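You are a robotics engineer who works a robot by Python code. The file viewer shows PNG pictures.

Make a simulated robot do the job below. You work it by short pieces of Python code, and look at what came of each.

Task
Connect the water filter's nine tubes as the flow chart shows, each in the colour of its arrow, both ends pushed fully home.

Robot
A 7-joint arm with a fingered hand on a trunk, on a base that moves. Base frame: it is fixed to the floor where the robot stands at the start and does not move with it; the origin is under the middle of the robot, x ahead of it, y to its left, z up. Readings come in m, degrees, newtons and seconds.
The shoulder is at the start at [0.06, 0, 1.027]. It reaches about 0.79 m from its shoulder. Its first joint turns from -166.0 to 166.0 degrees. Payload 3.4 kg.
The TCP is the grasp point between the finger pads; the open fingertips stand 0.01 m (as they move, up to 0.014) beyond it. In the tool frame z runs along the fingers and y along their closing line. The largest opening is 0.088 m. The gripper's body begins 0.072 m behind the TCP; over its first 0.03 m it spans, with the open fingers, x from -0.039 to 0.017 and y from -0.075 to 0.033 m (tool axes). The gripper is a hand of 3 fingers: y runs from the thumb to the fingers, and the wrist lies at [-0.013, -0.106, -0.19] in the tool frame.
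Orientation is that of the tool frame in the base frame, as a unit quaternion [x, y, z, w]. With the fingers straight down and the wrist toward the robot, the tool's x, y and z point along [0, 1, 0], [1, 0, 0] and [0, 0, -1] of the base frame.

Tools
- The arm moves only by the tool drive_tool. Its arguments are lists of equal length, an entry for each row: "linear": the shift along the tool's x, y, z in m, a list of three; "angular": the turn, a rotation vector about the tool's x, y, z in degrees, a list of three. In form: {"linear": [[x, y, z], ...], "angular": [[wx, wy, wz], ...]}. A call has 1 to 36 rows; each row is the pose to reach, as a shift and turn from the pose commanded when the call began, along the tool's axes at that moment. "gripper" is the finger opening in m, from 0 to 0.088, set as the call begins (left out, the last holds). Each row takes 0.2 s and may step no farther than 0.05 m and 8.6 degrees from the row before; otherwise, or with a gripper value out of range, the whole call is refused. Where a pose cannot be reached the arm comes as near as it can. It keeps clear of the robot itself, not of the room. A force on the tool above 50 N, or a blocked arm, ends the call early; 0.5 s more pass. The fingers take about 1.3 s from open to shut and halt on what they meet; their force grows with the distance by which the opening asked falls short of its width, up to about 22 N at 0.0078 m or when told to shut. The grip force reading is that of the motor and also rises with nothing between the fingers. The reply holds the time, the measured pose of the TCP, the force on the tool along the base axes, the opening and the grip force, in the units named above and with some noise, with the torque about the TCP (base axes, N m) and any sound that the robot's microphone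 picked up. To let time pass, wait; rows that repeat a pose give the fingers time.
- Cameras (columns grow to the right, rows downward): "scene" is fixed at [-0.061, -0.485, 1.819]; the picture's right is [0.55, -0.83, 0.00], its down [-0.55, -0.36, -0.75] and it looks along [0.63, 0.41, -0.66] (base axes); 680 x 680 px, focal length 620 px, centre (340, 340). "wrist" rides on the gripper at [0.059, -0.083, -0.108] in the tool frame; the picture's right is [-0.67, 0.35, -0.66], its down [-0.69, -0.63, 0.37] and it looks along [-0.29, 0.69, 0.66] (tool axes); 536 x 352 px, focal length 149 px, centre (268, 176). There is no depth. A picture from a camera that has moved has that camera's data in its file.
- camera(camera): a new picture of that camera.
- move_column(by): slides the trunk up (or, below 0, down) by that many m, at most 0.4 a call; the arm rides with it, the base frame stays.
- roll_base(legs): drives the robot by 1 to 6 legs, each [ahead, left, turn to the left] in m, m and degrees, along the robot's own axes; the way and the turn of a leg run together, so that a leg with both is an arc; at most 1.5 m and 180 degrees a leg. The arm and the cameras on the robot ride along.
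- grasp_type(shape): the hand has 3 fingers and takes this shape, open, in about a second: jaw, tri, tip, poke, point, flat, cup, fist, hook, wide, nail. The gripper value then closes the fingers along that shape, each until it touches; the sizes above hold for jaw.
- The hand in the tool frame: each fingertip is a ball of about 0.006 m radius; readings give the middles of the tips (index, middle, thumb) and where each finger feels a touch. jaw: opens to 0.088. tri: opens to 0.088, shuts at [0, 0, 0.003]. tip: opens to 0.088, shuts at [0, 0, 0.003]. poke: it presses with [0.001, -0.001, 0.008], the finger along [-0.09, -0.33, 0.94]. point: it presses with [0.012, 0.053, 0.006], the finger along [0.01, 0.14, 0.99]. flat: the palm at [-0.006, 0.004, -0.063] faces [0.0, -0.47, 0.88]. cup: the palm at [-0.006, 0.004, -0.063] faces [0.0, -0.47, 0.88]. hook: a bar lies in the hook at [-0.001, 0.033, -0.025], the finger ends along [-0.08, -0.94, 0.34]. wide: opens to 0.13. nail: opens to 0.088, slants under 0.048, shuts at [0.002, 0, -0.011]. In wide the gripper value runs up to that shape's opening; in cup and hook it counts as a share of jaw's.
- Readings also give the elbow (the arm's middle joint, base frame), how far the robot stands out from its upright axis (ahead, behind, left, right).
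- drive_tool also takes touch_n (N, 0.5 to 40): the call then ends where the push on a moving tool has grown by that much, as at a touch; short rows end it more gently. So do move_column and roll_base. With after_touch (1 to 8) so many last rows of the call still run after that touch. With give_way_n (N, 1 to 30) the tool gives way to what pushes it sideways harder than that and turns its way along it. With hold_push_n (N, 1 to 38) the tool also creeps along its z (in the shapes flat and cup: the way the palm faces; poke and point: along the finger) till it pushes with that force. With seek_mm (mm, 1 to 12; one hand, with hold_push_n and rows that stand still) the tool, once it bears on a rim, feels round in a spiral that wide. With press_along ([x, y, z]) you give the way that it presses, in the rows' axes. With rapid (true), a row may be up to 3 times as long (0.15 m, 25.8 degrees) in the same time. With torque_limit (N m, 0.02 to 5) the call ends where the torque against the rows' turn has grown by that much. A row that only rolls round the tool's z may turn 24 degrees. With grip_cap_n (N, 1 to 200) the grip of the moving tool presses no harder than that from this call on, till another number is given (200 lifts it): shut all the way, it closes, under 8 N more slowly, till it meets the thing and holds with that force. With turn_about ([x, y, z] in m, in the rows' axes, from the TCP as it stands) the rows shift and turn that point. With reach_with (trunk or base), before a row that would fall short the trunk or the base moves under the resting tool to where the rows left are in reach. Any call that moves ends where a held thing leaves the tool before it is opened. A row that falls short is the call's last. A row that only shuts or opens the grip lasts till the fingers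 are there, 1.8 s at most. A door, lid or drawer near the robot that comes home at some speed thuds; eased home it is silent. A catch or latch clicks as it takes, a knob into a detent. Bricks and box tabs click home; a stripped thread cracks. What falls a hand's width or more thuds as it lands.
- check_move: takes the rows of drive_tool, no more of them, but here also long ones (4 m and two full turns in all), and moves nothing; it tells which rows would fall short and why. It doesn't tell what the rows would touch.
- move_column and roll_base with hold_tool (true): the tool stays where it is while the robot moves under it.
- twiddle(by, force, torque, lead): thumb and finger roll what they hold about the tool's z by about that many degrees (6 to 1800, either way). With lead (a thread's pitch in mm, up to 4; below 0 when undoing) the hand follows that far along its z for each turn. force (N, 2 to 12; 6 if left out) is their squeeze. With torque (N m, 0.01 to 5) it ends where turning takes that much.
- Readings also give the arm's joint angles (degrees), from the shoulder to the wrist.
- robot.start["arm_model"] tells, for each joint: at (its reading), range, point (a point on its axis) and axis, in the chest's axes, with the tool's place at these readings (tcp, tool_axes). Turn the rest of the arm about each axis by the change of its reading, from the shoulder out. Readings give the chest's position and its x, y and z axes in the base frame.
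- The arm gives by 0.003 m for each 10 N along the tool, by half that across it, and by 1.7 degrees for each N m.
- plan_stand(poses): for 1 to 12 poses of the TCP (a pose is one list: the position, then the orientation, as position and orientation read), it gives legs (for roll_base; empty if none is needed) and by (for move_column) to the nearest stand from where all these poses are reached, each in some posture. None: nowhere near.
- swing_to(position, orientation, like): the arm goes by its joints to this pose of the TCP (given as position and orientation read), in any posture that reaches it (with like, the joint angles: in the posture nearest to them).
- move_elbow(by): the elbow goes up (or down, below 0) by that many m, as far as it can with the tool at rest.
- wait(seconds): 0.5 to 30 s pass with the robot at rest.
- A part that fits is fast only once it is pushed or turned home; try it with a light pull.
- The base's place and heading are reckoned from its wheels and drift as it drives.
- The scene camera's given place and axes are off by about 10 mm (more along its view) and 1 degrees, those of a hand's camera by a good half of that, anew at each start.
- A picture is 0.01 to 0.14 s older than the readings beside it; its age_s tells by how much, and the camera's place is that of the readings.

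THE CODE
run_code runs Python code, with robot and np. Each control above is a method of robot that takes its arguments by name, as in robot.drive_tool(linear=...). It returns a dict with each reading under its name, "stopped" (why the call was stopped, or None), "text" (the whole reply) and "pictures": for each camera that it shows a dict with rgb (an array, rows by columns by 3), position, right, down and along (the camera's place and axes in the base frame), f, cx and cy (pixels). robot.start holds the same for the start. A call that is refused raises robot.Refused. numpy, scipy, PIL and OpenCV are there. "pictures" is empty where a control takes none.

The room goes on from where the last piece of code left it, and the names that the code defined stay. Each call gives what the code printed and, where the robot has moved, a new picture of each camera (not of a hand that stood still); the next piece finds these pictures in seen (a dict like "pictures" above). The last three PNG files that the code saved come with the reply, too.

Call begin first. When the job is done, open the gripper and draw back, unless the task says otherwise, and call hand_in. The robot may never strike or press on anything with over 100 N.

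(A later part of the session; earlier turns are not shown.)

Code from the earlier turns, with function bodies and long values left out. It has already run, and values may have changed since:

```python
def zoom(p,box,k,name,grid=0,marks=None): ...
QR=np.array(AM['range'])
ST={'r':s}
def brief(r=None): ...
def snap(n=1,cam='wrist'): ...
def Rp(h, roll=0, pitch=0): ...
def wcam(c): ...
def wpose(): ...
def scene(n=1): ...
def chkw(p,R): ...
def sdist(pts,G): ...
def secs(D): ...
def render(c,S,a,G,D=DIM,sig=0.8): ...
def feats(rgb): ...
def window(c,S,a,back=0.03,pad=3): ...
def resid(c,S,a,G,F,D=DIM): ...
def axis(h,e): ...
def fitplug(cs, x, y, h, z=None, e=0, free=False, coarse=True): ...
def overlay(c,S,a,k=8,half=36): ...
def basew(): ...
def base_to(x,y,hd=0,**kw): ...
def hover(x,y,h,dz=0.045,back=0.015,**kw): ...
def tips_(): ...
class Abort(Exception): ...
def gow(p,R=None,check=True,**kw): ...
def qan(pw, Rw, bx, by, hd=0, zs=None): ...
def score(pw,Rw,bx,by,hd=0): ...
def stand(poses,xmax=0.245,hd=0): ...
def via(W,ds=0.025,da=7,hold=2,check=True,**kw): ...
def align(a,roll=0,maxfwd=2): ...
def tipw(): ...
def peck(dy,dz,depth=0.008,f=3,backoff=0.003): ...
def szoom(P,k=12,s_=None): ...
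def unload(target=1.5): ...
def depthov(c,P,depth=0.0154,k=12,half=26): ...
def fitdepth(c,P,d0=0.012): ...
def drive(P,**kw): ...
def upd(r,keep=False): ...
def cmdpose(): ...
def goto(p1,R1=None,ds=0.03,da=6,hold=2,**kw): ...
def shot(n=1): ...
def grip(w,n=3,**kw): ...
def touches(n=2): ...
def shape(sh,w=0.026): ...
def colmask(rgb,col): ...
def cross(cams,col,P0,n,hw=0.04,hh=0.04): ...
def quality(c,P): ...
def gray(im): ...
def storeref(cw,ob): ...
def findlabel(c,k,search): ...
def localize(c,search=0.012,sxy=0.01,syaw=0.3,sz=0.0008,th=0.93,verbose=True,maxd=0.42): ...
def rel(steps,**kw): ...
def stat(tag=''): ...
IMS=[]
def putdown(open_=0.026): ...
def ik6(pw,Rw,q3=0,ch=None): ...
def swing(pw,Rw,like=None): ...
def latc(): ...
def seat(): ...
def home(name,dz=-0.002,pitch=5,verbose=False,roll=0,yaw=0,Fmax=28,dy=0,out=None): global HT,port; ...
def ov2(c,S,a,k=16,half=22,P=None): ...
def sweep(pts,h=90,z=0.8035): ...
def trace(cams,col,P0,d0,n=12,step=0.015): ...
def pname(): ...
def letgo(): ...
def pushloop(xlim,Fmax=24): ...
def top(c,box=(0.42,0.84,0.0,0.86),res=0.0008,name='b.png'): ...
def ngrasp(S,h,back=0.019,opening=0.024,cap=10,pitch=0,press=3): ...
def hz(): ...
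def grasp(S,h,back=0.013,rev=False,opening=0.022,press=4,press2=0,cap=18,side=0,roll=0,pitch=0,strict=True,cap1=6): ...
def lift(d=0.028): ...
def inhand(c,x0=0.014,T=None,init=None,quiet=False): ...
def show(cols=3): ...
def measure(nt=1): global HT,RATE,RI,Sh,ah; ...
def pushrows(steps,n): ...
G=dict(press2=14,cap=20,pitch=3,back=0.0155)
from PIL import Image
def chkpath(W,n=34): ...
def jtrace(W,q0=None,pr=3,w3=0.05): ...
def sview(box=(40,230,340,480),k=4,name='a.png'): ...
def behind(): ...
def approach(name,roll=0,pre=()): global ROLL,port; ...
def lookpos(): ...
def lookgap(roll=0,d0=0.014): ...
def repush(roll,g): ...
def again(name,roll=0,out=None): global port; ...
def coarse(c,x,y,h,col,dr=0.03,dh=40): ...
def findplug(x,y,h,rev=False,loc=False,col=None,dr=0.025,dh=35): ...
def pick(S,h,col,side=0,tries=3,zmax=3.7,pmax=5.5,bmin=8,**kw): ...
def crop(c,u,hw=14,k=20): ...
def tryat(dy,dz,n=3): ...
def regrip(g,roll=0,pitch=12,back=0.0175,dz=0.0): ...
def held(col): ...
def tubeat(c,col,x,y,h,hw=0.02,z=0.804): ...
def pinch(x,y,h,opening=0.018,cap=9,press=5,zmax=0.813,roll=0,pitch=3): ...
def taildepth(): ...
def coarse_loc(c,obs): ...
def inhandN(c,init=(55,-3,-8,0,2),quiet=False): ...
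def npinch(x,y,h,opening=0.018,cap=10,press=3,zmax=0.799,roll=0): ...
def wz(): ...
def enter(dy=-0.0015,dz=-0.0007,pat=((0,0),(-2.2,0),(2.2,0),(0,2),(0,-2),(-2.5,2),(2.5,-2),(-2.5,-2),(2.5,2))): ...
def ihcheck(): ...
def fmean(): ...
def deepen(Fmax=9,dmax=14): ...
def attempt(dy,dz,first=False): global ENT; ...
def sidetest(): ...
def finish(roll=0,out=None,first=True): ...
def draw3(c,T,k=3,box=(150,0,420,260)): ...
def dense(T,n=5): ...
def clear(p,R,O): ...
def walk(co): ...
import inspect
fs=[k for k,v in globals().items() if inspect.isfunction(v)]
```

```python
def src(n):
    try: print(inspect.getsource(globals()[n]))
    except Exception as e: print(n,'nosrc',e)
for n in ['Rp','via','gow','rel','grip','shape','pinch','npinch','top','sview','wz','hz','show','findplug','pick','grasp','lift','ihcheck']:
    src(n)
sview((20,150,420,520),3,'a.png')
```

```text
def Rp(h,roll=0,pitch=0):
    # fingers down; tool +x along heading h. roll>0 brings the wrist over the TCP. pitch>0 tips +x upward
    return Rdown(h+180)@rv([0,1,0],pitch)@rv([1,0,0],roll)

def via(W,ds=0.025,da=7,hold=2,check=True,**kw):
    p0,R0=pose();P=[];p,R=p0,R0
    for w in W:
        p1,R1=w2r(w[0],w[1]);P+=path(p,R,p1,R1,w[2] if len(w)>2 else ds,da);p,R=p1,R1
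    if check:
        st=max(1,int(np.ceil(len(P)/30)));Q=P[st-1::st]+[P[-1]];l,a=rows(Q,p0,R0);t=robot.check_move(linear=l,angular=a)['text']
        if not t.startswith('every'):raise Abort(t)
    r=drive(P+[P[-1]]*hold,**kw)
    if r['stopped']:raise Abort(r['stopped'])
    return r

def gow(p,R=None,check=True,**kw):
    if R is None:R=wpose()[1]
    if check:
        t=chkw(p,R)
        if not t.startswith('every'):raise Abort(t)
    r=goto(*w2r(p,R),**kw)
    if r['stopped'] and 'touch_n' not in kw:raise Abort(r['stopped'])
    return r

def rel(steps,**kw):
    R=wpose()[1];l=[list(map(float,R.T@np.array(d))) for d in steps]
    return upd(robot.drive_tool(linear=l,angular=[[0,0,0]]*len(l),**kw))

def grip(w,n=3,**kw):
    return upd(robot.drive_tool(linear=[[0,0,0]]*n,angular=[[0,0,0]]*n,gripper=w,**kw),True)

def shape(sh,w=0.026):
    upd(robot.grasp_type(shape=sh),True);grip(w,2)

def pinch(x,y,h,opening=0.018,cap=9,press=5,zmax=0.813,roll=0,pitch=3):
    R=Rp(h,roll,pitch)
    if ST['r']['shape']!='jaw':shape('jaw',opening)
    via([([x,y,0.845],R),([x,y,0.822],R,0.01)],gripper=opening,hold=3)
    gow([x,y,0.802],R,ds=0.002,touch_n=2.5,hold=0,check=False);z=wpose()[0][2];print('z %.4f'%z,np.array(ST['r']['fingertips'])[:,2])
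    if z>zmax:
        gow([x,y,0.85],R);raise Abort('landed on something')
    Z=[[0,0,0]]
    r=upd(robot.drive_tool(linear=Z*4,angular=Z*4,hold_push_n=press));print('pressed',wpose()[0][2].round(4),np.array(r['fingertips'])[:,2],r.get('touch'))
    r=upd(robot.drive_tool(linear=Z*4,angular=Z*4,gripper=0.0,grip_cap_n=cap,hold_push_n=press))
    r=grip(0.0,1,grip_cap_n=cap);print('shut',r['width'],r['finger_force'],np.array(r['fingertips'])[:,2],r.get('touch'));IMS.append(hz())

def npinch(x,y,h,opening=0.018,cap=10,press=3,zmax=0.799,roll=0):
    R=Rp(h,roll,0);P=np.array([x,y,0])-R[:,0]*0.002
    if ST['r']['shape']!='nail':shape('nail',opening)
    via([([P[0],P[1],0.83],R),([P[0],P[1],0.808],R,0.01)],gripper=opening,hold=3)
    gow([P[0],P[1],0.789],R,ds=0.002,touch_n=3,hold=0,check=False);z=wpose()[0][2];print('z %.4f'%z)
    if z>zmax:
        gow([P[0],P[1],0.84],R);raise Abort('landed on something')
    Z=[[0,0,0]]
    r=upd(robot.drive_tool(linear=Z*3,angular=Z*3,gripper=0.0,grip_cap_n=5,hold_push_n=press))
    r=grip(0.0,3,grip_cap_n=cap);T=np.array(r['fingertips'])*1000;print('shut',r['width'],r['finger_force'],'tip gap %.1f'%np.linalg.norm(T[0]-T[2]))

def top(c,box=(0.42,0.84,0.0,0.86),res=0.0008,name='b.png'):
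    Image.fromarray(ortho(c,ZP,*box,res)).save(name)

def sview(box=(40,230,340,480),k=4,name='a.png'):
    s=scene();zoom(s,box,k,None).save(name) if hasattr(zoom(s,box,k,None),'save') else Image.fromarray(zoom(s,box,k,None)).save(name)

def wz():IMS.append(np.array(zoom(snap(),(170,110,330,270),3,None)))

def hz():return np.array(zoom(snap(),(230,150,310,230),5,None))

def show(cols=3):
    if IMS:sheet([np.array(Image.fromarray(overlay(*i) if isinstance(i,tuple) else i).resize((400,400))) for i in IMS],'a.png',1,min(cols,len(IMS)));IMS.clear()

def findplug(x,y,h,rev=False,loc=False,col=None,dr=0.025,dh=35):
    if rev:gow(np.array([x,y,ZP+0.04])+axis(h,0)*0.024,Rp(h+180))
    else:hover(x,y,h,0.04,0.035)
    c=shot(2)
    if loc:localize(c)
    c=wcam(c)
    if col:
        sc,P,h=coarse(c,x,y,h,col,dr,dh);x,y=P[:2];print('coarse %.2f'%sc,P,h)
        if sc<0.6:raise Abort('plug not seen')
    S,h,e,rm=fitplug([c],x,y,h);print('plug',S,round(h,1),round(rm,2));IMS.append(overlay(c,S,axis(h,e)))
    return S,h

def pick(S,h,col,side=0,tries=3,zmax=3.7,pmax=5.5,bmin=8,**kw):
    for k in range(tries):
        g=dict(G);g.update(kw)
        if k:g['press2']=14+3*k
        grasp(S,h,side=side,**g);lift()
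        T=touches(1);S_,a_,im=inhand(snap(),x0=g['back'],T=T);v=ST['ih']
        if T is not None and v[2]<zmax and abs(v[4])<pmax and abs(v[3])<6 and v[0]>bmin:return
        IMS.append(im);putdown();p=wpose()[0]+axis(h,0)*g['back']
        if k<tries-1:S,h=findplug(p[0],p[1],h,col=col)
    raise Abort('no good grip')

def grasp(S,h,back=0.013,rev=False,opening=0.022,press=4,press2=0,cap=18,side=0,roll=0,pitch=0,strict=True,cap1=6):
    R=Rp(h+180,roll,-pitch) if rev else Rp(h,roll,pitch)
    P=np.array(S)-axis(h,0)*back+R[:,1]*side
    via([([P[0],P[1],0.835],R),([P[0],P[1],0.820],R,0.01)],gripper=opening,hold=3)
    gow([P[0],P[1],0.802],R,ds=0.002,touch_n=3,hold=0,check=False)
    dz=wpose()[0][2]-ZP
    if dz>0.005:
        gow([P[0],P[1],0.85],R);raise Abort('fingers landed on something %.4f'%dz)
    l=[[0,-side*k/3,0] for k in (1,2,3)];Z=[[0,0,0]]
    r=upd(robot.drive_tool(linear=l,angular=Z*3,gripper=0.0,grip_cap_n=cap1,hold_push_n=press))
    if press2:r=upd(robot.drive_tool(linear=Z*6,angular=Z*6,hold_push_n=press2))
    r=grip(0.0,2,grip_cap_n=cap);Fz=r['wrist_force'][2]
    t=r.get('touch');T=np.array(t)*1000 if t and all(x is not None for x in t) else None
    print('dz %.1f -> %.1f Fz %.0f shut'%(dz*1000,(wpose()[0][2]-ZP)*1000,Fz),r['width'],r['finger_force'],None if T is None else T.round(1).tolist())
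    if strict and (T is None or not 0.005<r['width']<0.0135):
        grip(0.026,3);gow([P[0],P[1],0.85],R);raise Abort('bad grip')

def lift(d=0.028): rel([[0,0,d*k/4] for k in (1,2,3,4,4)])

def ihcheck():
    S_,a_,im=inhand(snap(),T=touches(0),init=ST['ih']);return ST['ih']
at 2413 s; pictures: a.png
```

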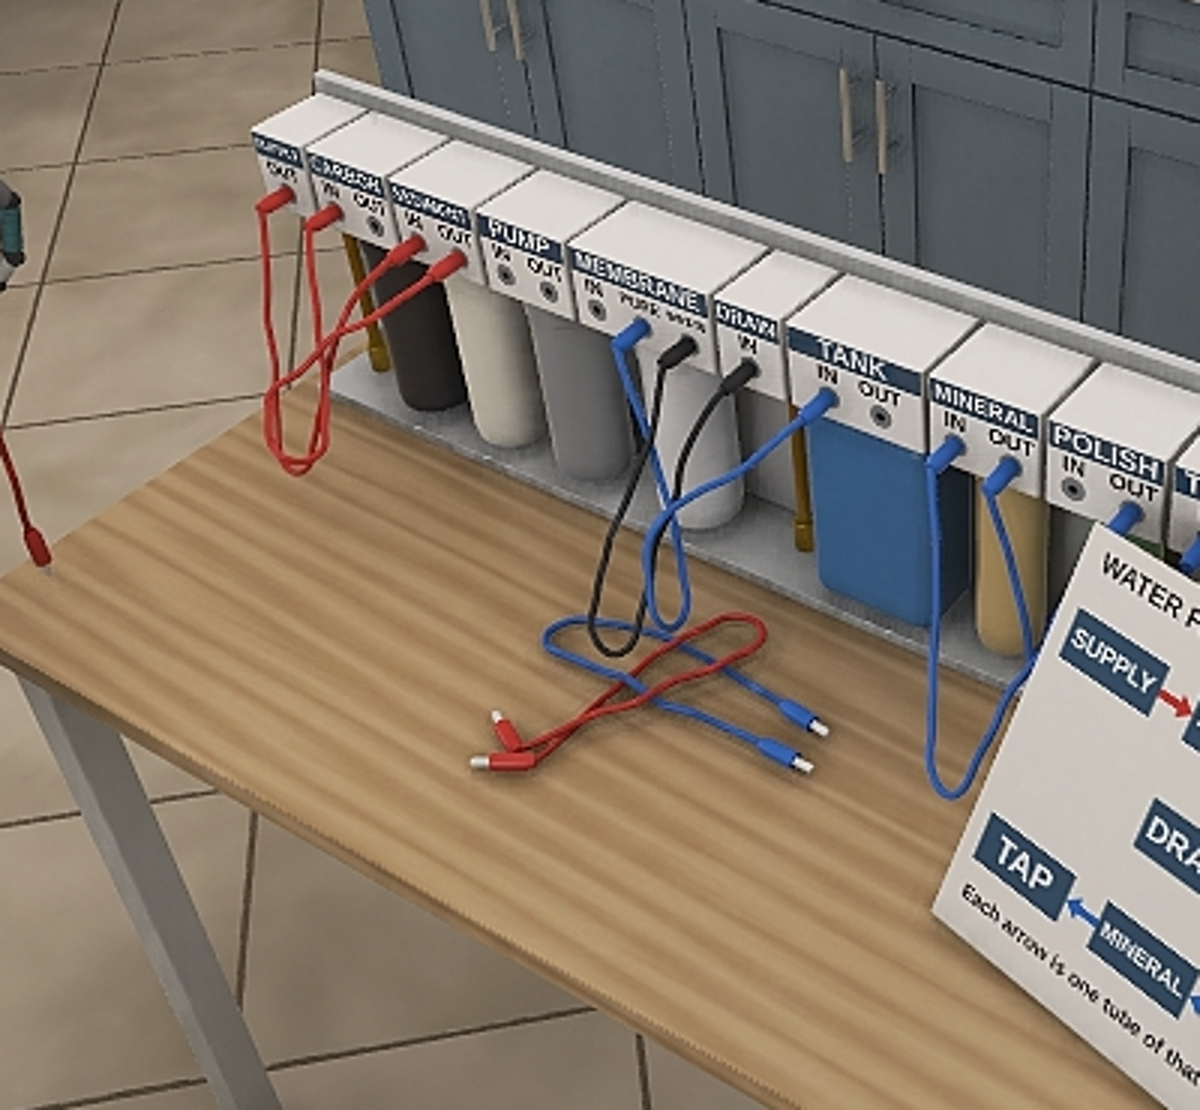

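```python
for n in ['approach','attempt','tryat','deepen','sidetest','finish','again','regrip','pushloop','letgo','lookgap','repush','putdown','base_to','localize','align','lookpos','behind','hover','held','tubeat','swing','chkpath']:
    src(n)
c=snap();Image.fromarray(c['rgb']).resize((1072,704)).save('b.png')
sview((0,100,340,520),2,'a.png')
```

```text
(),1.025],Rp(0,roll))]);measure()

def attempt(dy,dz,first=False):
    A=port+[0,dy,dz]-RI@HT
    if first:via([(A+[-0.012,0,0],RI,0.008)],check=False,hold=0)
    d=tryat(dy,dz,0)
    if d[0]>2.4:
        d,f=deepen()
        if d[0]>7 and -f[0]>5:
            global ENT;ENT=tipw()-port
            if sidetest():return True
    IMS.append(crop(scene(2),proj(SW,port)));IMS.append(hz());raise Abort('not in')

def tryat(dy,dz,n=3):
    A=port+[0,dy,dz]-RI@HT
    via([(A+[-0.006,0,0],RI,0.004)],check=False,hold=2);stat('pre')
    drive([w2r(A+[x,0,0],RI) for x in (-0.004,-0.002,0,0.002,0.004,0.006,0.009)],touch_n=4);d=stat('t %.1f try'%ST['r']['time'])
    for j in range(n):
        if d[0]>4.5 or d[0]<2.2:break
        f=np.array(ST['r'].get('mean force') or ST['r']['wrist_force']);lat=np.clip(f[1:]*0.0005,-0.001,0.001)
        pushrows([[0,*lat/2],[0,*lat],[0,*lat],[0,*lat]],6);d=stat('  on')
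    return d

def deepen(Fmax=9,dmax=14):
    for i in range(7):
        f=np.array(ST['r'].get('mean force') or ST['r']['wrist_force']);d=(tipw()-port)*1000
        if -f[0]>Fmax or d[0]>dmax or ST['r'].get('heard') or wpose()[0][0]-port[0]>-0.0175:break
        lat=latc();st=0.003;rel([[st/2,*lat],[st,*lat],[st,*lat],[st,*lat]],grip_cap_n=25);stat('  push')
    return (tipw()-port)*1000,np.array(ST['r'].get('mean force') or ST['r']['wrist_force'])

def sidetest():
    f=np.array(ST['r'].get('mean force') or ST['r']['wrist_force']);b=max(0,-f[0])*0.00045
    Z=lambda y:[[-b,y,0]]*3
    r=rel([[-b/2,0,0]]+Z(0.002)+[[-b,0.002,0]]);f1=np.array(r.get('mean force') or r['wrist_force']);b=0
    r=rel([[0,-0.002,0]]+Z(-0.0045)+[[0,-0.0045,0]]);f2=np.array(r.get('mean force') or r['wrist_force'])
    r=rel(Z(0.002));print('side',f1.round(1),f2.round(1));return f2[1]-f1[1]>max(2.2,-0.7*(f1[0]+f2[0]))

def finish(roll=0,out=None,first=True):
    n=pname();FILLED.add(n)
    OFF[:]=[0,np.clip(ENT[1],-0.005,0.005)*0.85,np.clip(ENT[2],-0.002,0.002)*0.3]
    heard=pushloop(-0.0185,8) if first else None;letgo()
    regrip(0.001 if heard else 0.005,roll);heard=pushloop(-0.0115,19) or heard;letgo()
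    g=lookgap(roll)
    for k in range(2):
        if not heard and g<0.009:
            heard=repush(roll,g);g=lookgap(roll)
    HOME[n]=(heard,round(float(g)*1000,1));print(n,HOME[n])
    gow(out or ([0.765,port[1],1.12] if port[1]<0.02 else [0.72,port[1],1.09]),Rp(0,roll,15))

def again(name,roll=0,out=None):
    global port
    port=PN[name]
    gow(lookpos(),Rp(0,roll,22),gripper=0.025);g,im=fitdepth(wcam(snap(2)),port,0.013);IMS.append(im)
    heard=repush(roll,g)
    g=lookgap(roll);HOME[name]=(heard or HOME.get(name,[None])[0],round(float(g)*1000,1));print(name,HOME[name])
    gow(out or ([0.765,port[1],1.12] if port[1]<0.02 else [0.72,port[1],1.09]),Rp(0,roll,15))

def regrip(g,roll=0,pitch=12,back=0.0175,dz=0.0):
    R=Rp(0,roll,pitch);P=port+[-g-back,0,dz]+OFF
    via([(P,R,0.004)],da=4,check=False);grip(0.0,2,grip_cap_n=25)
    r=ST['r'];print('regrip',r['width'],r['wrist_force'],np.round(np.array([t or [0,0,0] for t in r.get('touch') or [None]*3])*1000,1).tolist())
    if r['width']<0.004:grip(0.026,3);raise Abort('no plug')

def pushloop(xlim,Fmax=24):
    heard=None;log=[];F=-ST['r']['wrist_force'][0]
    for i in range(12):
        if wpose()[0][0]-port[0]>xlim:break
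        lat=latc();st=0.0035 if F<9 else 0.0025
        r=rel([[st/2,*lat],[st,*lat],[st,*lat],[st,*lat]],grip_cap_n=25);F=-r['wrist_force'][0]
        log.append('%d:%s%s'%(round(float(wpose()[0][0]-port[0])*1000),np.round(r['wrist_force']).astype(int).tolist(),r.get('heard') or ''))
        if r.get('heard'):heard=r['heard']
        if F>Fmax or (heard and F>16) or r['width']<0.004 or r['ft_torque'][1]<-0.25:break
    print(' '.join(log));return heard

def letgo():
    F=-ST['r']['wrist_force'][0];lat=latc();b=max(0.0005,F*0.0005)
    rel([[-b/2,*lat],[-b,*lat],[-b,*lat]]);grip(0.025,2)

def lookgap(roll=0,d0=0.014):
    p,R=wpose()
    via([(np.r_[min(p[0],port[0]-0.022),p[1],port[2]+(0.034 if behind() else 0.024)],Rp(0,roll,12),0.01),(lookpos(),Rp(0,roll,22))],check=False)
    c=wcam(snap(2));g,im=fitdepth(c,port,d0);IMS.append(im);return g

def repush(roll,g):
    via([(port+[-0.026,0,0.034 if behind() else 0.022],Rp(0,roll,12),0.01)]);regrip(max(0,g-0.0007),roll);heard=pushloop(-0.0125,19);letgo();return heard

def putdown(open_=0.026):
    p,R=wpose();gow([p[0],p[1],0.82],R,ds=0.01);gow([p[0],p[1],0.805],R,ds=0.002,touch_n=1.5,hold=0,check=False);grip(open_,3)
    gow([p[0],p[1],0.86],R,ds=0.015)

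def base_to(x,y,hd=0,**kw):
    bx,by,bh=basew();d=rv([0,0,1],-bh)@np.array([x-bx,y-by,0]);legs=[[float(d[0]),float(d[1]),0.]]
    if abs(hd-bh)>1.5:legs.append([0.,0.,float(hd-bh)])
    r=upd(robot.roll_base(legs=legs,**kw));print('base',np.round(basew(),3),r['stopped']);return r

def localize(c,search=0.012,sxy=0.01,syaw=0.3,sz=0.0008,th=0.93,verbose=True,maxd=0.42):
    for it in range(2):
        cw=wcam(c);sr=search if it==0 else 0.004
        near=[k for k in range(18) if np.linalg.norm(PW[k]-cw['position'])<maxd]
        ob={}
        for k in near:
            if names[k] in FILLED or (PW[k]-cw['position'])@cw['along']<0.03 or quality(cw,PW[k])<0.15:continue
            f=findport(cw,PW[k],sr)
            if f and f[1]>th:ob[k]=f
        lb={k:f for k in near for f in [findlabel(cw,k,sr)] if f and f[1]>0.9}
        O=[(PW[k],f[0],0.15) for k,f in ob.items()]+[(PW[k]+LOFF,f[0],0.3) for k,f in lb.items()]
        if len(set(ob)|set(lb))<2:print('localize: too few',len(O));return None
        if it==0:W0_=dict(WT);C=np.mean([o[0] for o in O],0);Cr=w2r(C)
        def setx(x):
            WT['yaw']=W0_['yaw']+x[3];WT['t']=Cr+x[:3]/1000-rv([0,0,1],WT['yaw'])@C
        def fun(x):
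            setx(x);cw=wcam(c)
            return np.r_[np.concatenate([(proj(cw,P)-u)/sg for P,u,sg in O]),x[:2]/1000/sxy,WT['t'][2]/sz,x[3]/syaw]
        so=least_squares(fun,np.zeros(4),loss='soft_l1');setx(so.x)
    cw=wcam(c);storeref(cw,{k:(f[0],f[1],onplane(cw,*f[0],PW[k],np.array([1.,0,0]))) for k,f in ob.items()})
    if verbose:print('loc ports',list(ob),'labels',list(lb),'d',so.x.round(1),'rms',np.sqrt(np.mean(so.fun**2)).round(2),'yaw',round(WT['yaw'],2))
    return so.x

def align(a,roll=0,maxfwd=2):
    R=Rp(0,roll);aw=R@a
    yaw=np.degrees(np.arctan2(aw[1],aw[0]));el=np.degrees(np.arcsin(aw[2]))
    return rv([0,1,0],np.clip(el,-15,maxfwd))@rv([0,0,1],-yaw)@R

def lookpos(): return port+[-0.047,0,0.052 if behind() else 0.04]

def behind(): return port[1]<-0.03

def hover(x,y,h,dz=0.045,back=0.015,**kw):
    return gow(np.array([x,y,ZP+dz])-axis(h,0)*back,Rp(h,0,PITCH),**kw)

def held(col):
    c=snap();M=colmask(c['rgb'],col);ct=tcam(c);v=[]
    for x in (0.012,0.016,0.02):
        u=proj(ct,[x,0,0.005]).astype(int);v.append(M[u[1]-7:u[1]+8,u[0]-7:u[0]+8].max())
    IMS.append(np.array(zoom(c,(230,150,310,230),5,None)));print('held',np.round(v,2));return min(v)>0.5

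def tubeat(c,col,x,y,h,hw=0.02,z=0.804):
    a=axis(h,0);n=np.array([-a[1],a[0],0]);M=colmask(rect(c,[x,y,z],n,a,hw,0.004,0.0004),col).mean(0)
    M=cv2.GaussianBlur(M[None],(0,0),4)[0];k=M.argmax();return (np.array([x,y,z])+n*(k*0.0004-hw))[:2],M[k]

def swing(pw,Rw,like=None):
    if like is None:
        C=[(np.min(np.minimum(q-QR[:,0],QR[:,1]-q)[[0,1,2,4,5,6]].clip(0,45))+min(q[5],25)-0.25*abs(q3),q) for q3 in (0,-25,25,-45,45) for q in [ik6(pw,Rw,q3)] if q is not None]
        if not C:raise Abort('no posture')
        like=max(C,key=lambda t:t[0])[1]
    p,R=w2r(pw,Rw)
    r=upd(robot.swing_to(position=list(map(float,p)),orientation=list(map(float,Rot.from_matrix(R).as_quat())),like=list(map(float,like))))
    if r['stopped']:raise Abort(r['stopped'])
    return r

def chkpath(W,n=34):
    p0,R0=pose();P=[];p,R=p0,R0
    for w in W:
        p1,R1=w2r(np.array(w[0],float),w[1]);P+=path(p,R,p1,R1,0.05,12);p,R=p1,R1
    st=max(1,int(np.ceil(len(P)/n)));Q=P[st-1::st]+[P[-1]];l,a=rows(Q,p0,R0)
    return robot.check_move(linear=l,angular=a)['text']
at 2413 s; pictures: b.png, a.png
```

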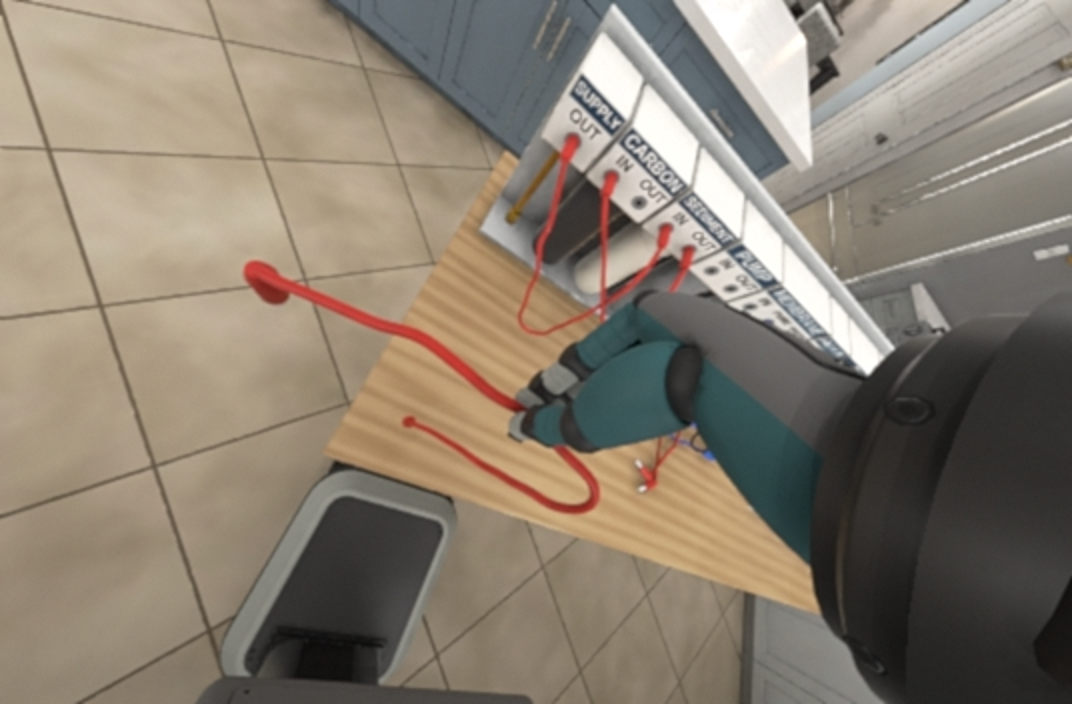

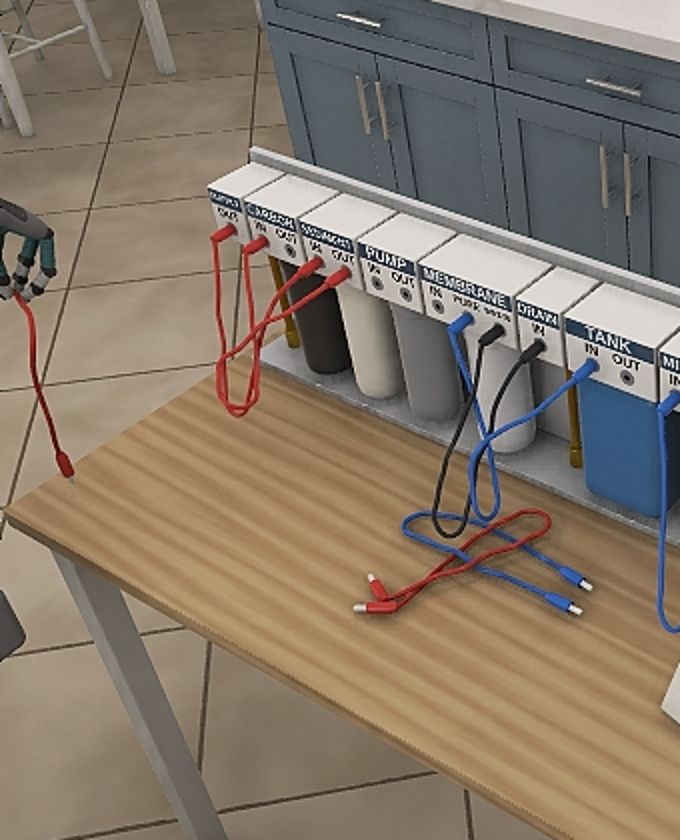

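```python
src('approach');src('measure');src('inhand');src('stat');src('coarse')
R=Rp(75,18,3)
print(chkpath([([0.52,0.70,1.09],R),([0.52,0.695,1.04],R),([0.525,0.63,0.95],Rp(75,10,3)),([0.53,0.57,0.814],Rp(75,0,3))]))
via([([0.52,0.70,1.09],R,0.012),([0.52,0.695,1.045],R,0.01)])
sview((0,150,340,520),3,'a.png')
```

```text
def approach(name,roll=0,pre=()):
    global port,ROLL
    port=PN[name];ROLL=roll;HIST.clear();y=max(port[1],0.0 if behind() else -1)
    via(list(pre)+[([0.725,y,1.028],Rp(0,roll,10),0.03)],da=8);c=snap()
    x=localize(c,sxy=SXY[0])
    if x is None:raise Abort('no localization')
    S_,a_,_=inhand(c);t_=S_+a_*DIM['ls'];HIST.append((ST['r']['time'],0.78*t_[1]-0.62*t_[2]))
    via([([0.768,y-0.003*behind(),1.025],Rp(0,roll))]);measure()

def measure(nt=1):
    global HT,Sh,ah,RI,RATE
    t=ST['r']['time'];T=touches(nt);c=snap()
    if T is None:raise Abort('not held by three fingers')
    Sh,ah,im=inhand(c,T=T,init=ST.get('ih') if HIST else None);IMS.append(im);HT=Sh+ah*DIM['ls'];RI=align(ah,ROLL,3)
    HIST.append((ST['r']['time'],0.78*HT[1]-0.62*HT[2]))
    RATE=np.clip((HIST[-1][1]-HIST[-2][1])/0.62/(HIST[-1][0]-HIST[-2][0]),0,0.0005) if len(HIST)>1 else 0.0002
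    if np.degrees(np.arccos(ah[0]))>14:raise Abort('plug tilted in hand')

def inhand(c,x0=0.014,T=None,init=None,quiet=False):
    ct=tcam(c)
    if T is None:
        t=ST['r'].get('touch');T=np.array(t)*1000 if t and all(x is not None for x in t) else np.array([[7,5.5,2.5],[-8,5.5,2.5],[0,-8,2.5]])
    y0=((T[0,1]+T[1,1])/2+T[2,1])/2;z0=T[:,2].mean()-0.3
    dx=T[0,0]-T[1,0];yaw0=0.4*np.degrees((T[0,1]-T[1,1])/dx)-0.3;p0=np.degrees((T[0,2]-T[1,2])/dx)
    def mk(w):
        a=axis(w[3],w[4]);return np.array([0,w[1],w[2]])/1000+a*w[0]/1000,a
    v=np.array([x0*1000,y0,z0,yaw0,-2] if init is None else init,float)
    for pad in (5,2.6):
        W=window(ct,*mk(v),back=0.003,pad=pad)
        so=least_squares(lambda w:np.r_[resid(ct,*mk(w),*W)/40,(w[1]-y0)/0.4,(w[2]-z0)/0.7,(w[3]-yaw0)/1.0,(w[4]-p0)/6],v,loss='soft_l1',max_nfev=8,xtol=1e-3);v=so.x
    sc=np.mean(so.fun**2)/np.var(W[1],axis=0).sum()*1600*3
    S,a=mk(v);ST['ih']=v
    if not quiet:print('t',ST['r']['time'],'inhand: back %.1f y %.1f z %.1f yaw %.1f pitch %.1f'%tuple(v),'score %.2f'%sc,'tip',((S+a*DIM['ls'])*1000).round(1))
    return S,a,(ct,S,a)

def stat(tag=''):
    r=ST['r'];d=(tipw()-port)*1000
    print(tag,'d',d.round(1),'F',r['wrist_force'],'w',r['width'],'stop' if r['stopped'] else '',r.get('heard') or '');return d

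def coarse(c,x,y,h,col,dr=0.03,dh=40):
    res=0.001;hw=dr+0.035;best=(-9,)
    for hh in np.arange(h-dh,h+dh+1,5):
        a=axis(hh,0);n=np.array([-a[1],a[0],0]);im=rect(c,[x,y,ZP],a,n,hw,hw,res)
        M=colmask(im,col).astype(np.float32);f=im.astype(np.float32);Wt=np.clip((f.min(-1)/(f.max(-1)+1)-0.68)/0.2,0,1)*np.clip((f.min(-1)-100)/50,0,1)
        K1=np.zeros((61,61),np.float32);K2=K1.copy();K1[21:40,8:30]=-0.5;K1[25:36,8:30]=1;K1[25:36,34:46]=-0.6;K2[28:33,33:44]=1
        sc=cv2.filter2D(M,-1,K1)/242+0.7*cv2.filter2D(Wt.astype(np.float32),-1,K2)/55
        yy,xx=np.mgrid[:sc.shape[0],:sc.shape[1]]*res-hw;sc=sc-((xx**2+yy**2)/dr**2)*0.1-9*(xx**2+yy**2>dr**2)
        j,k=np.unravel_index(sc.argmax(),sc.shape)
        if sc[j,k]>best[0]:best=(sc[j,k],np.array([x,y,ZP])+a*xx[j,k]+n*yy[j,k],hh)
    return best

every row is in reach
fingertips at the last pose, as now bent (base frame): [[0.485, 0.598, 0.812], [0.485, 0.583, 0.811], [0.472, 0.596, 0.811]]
at 2416 s; pictures: scene, wrist, a.png
```

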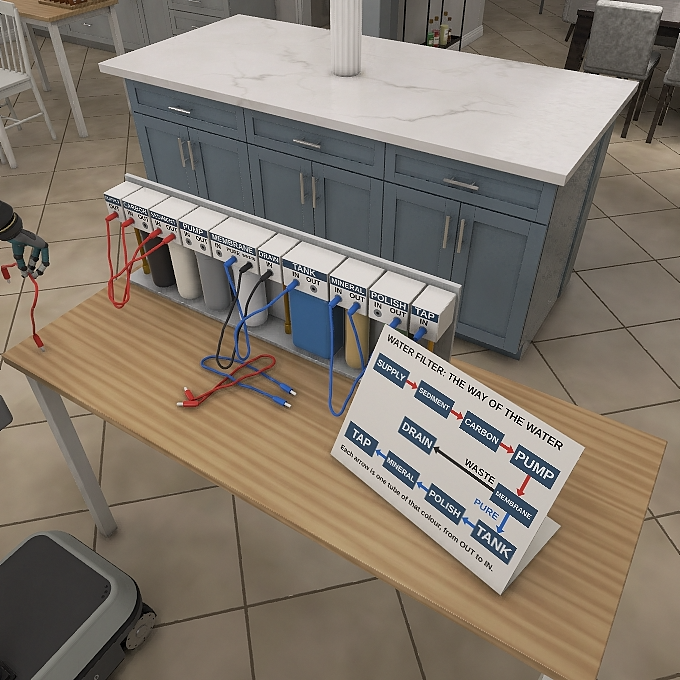

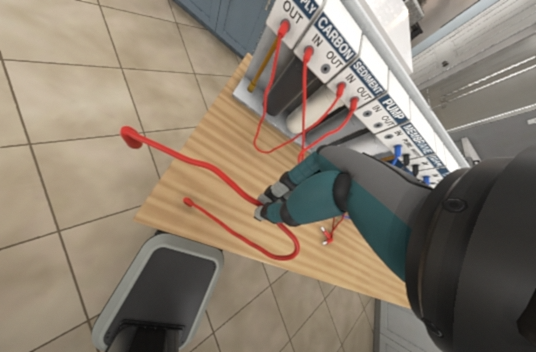

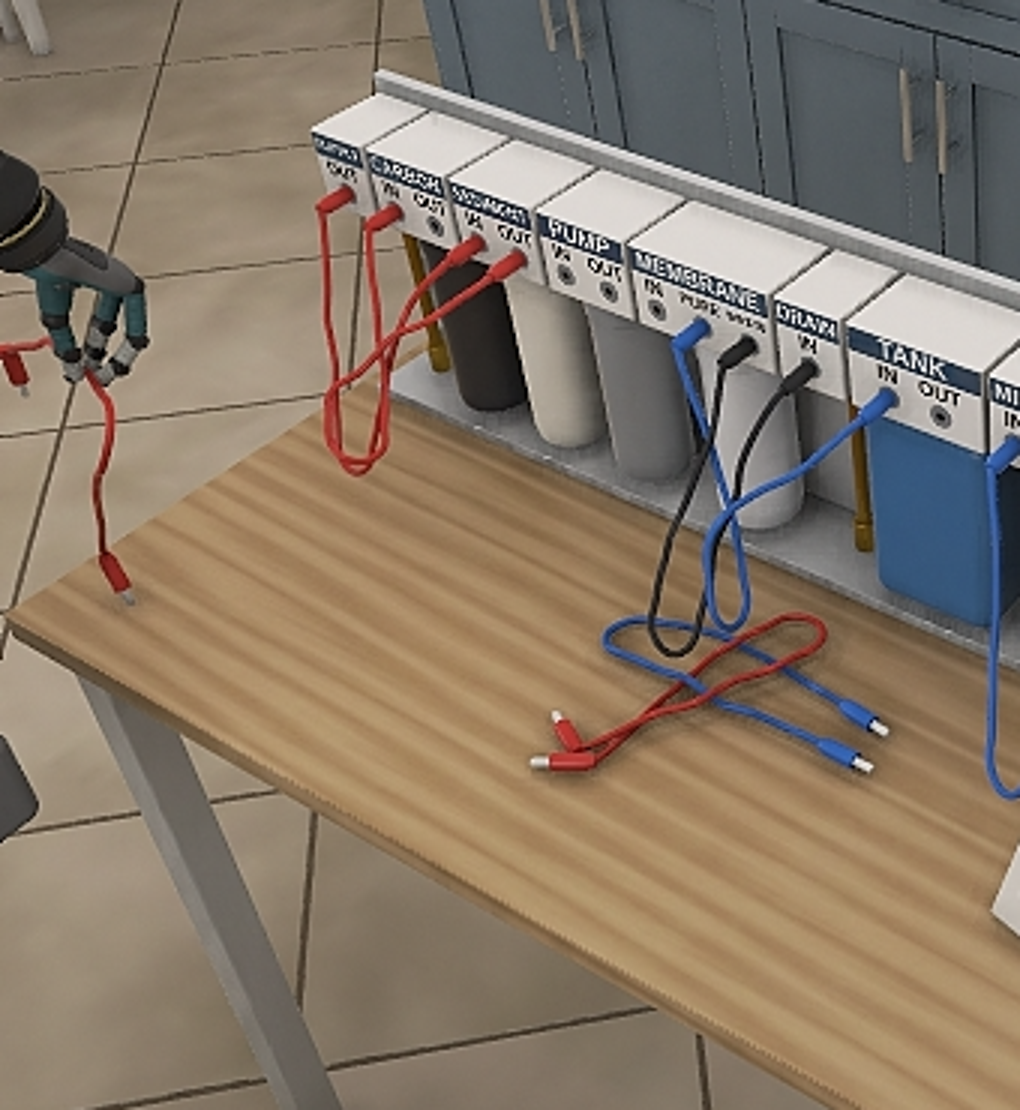

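```python
via([([0.52,0.68,1.05],R,0.008),([0.52,0.64,1.04],R,0.01),([0.52,0.60,1.005],R,0.01)])
sview((0,200,340,460),3,'a.png')
```

```text
at 2420 s; pictures: scene, wrist, a.png
```

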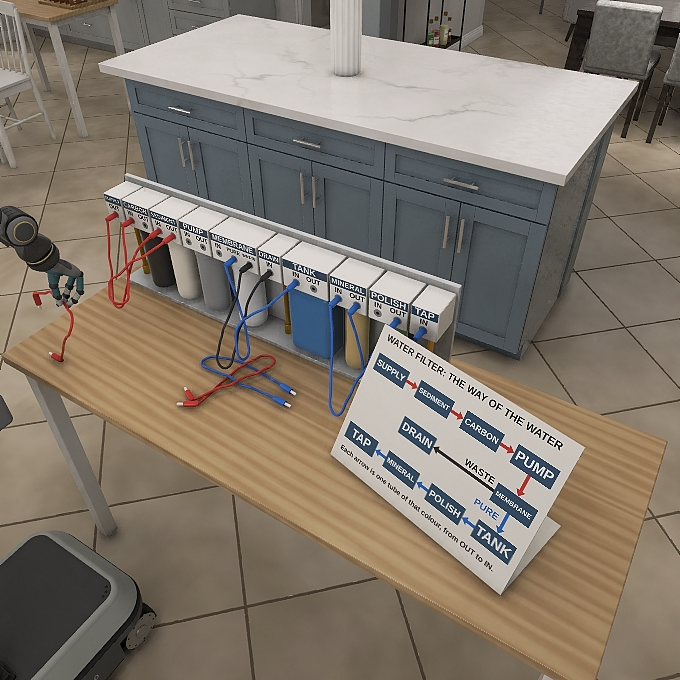

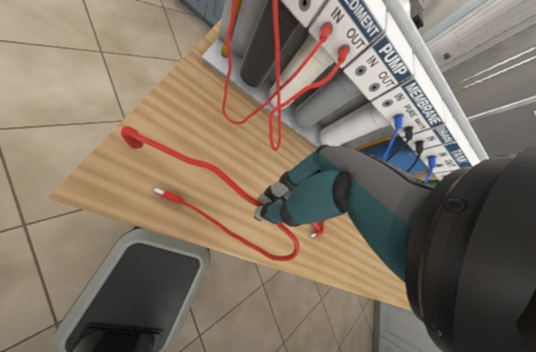

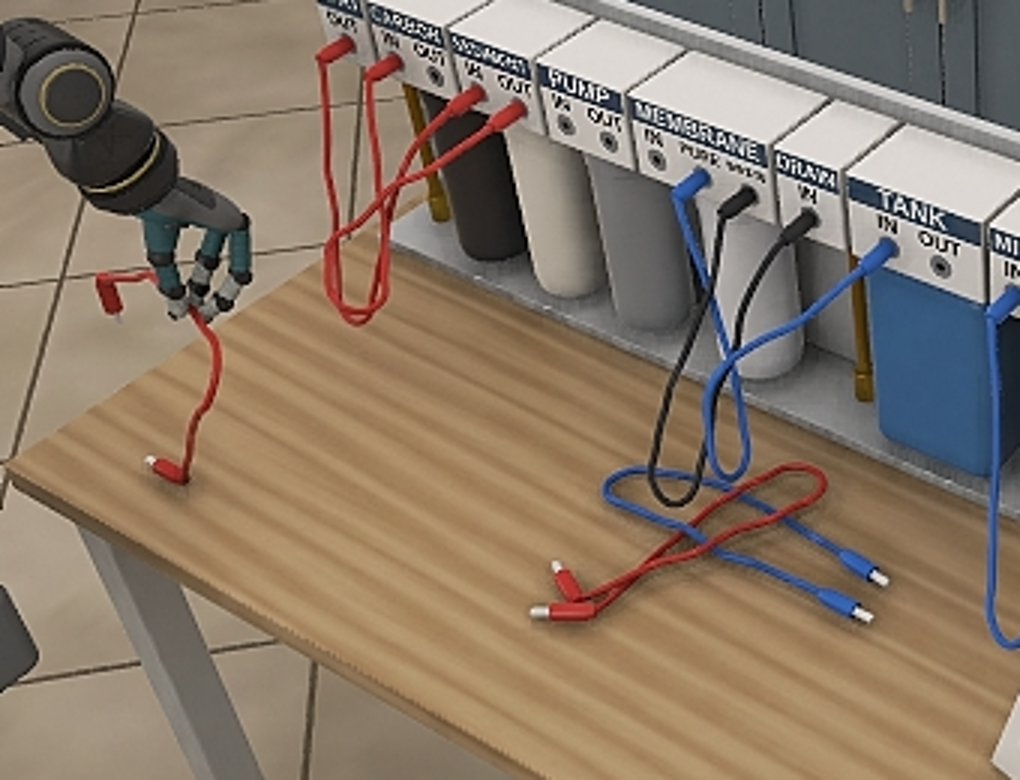

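```python
via([([0.53,0.585,0.96],Rp(75,14,3),0.01),([0.54,0.59,0.91],Rp(75,10,3),0.01),([0.545,0.585,0.885],Rp(75,6,3),0.008)])
sview((0,200,340,460),3,'a.png')
```

```text
at 2424 s; pictures: scene, wrist, a.png
```

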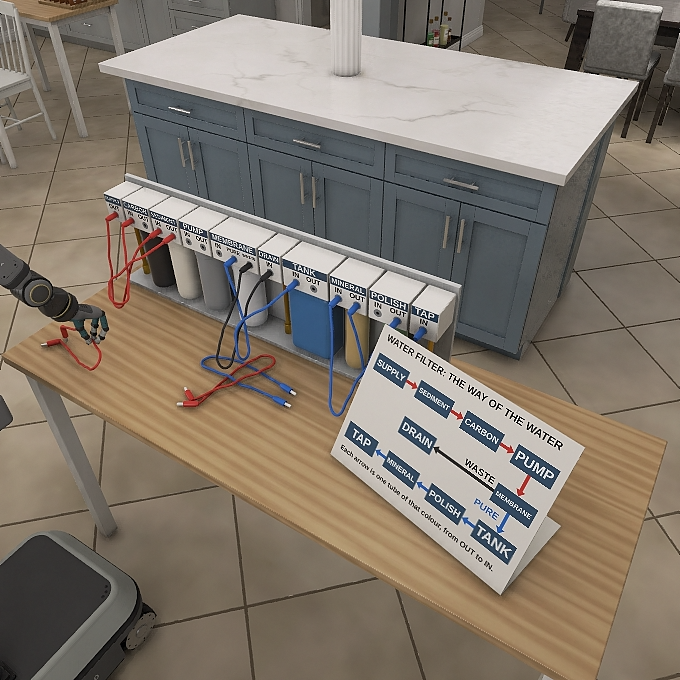

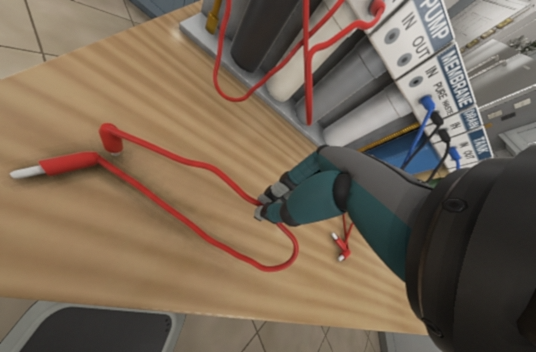

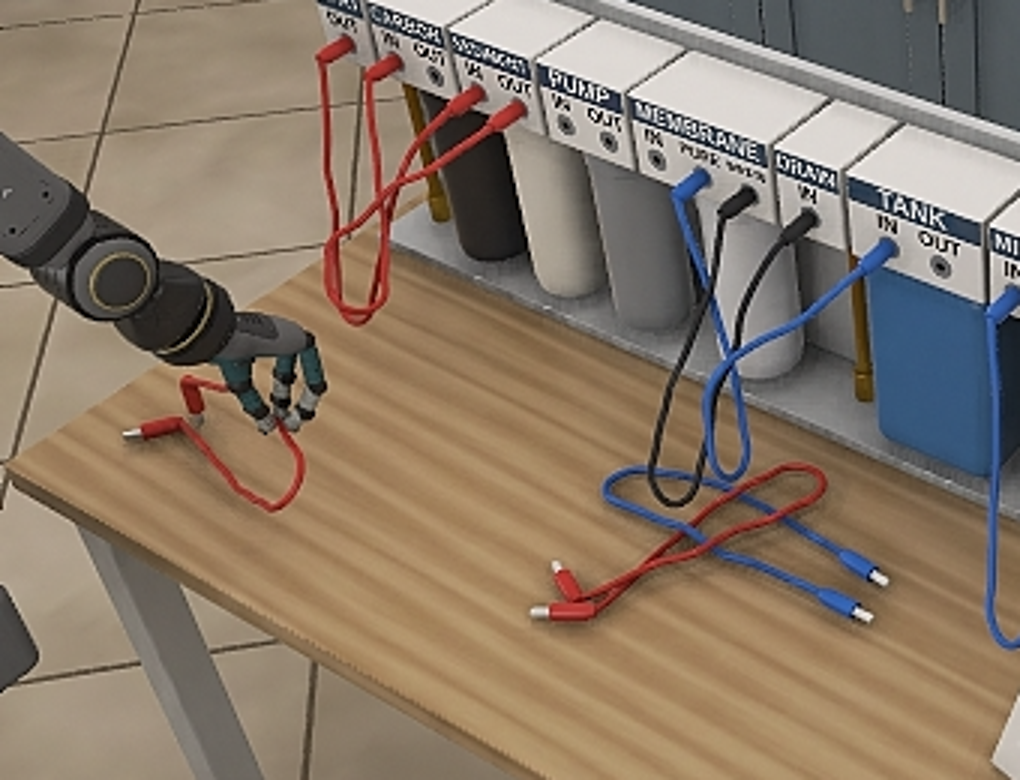

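```python
via([([0.55,0.555,0.875],Rp(72,4,3),0.006),([0.555,0.535,0.85],Rp(70,2,3),0.006),([0.558,0.53,0.822],Rp(70,0,3),0.006)])
sview((0,200,340,460),3,'a.png');top(wcam(snap()),(0.42,0.8,0.25,0.86),0.0007)
```

```text
at 2428 s; pictures: scene, wrist, a.png, b.png
```

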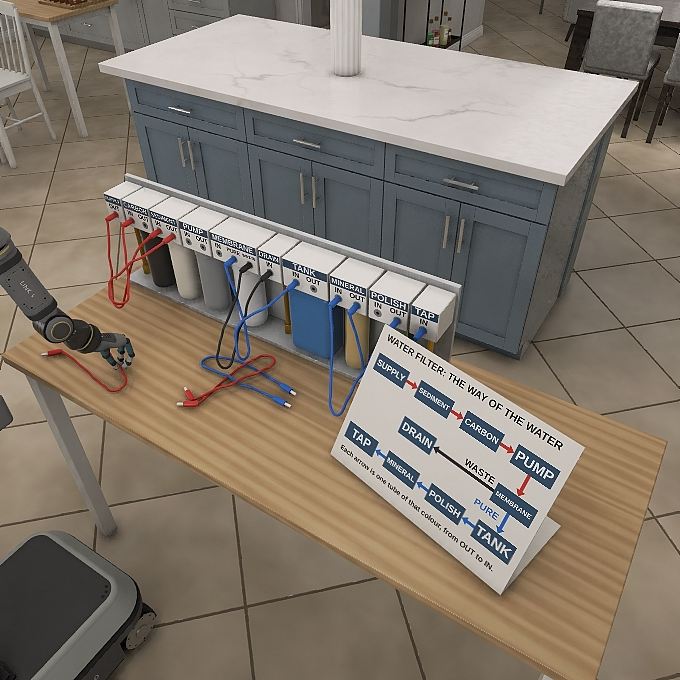

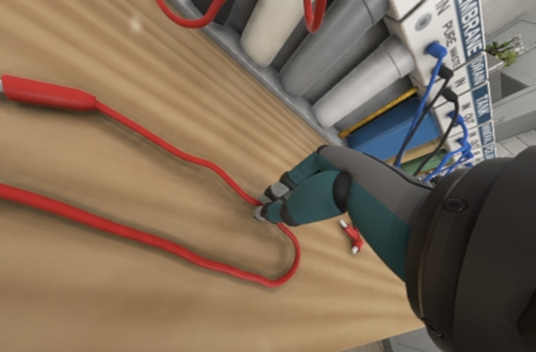

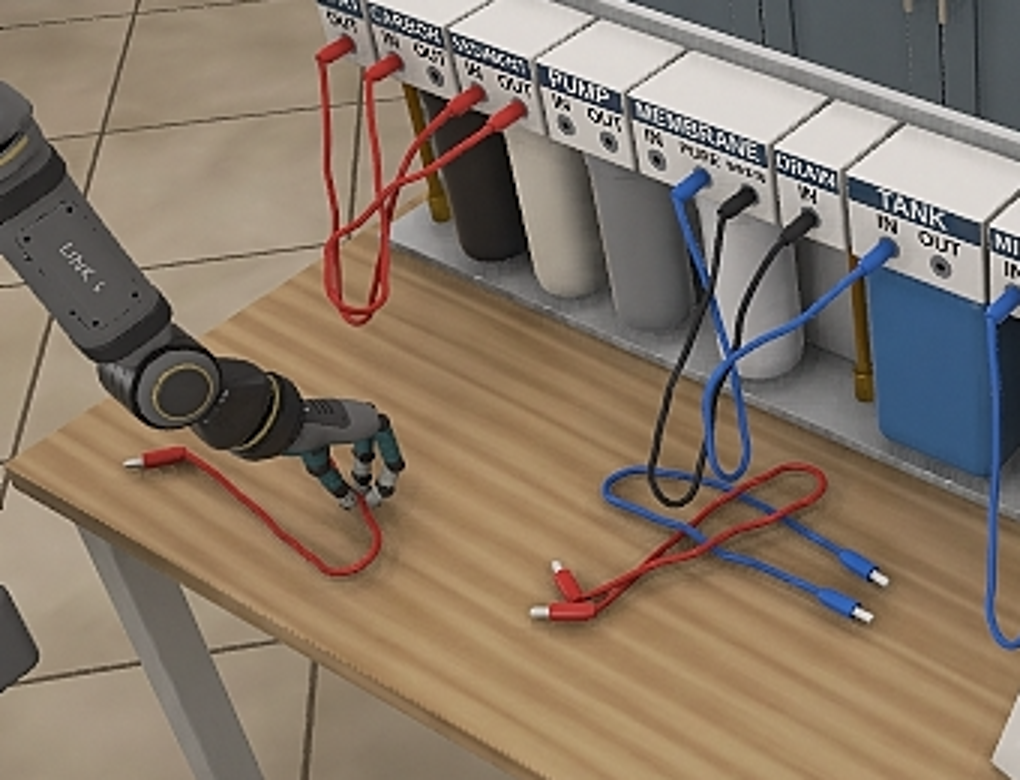

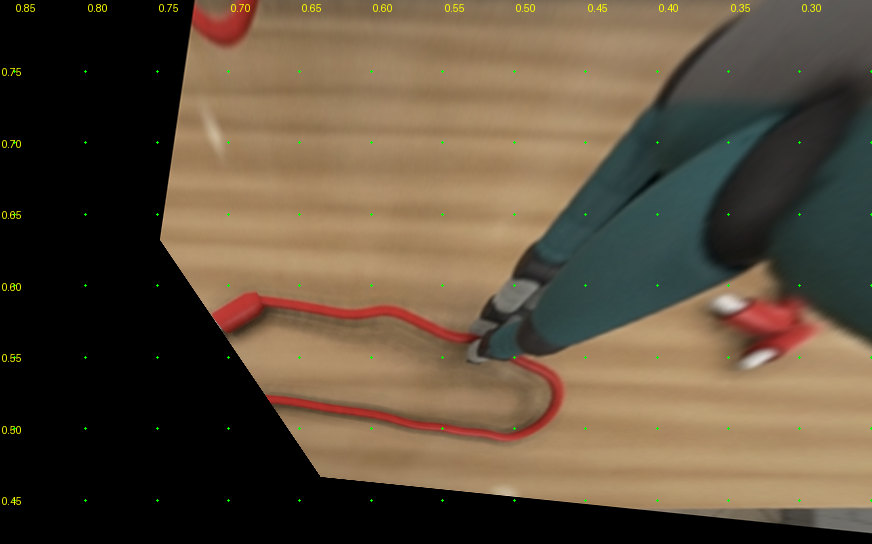

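```python
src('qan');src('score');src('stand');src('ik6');print(QR.tolist(), ST['r']['joint angles'])
for h in (90,105,120,135):
    for P in ([0.575,0.70,0.81],[0.52,0.74,0.81]):
        for b in ((0.118,0.619),(0.15,0.49),(0.265,0.49)):
            try: print(h,P,b,np.round(score(np.array(P),Rp(h,0,3),*b),1) if np.isscalar(score(np.array(P),Rp(h,0,3),*b)) else score(np.array(P),Rp(h,0,3),*b))
            except Exception as e: print(h,P,b,e)
```

```text
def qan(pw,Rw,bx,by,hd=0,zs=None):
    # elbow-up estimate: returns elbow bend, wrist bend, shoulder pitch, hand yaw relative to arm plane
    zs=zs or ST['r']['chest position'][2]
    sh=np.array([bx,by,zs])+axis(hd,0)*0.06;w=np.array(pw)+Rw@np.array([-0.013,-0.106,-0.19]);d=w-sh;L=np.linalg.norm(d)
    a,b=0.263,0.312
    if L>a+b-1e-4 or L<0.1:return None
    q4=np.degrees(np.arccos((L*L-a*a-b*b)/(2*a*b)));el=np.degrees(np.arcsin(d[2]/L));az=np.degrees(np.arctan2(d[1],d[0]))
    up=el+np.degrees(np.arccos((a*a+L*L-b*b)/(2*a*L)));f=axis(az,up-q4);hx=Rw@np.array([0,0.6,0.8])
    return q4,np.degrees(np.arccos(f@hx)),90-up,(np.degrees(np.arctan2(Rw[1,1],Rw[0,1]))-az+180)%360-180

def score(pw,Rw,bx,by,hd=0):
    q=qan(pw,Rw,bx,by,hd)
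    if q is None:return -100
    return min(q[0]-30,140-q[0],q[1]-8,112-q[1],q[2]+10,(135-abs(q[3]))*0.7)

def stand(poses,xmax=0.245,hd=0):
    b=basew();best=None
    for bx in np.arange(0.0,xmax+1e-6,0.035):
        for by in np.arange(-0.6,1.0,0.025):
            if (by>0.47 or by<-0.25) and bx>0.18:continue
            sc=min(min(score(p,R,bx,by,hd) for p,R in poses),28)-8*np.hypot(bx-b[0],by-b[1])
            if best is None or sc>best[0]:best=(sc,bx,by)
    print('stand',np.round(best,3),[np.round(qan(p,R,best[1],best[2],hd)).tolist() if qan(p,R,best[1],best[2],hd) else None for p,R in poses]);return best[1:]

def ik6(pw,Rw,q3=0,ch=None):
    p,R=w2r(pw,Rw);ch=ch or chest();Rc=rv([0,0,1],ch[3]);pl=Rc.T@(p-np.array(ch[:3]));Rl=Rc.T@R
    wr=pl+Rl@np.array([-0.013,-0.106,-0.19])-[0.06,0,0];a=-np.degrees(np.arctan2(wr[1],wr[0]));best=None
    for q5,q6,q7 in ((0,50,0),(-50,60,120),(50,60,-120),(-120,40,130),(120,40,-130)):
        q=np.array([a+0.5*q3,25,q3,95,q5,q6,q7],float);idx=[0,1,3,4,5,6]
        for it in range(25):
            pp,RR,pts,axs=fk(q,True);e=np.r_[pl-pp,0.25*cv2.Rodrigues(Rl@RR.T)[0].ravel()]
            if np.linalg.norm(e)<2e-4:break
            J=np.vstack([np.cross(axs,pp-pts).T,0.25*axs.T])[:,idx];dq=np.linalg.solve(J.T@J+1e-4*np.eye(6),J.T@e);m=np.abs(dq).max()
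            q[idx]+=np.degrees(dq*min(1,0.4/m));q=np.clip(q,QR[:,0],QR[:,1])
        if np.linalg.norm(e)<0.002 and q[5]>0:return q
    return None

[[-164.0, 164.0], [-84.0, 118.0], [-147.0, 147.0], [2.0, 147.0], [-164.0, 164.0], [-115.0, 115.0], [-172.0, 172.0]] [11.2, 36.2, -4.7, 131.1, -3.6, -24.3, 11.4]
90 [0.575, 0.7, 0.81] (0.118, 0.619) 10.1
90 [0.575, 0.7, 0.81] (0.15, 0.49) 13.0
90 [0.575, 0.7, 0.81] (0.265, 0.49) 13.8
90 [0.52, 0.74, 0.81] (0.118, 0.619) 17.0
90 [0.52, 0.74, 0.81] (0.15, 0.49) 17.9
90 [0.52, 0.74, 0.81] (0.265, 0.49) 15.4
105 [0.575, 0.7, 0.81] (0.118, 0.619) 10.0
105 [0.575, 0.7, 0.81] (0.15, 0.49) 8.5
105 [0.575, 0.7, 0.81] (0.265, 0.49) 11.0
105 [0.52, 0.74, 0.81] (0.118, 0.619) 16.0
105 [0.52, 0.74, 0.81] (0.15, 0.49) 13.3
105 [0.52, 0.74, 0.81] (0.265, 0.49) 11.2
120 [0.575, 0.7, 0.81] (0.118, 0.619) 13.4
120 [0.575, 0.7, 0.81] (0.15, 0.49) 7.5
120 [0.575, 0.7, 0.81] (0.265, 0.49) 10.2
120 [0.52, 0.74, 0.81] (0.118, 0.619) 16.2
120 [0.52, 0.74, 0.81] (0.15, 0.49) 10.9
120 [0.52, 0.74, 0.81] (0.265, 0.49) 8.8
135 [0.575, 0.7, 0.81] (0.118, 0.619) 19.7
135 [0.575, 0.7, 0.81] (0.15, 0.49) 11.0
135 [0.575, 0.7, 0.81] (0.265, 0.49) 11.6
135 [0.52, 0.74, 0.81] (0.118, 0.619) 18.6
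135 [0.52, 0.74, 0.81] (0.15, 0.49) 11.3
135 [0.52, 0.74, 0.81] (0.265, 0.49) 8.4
at 2428 s; pictures: none, as the robot has not moved
```

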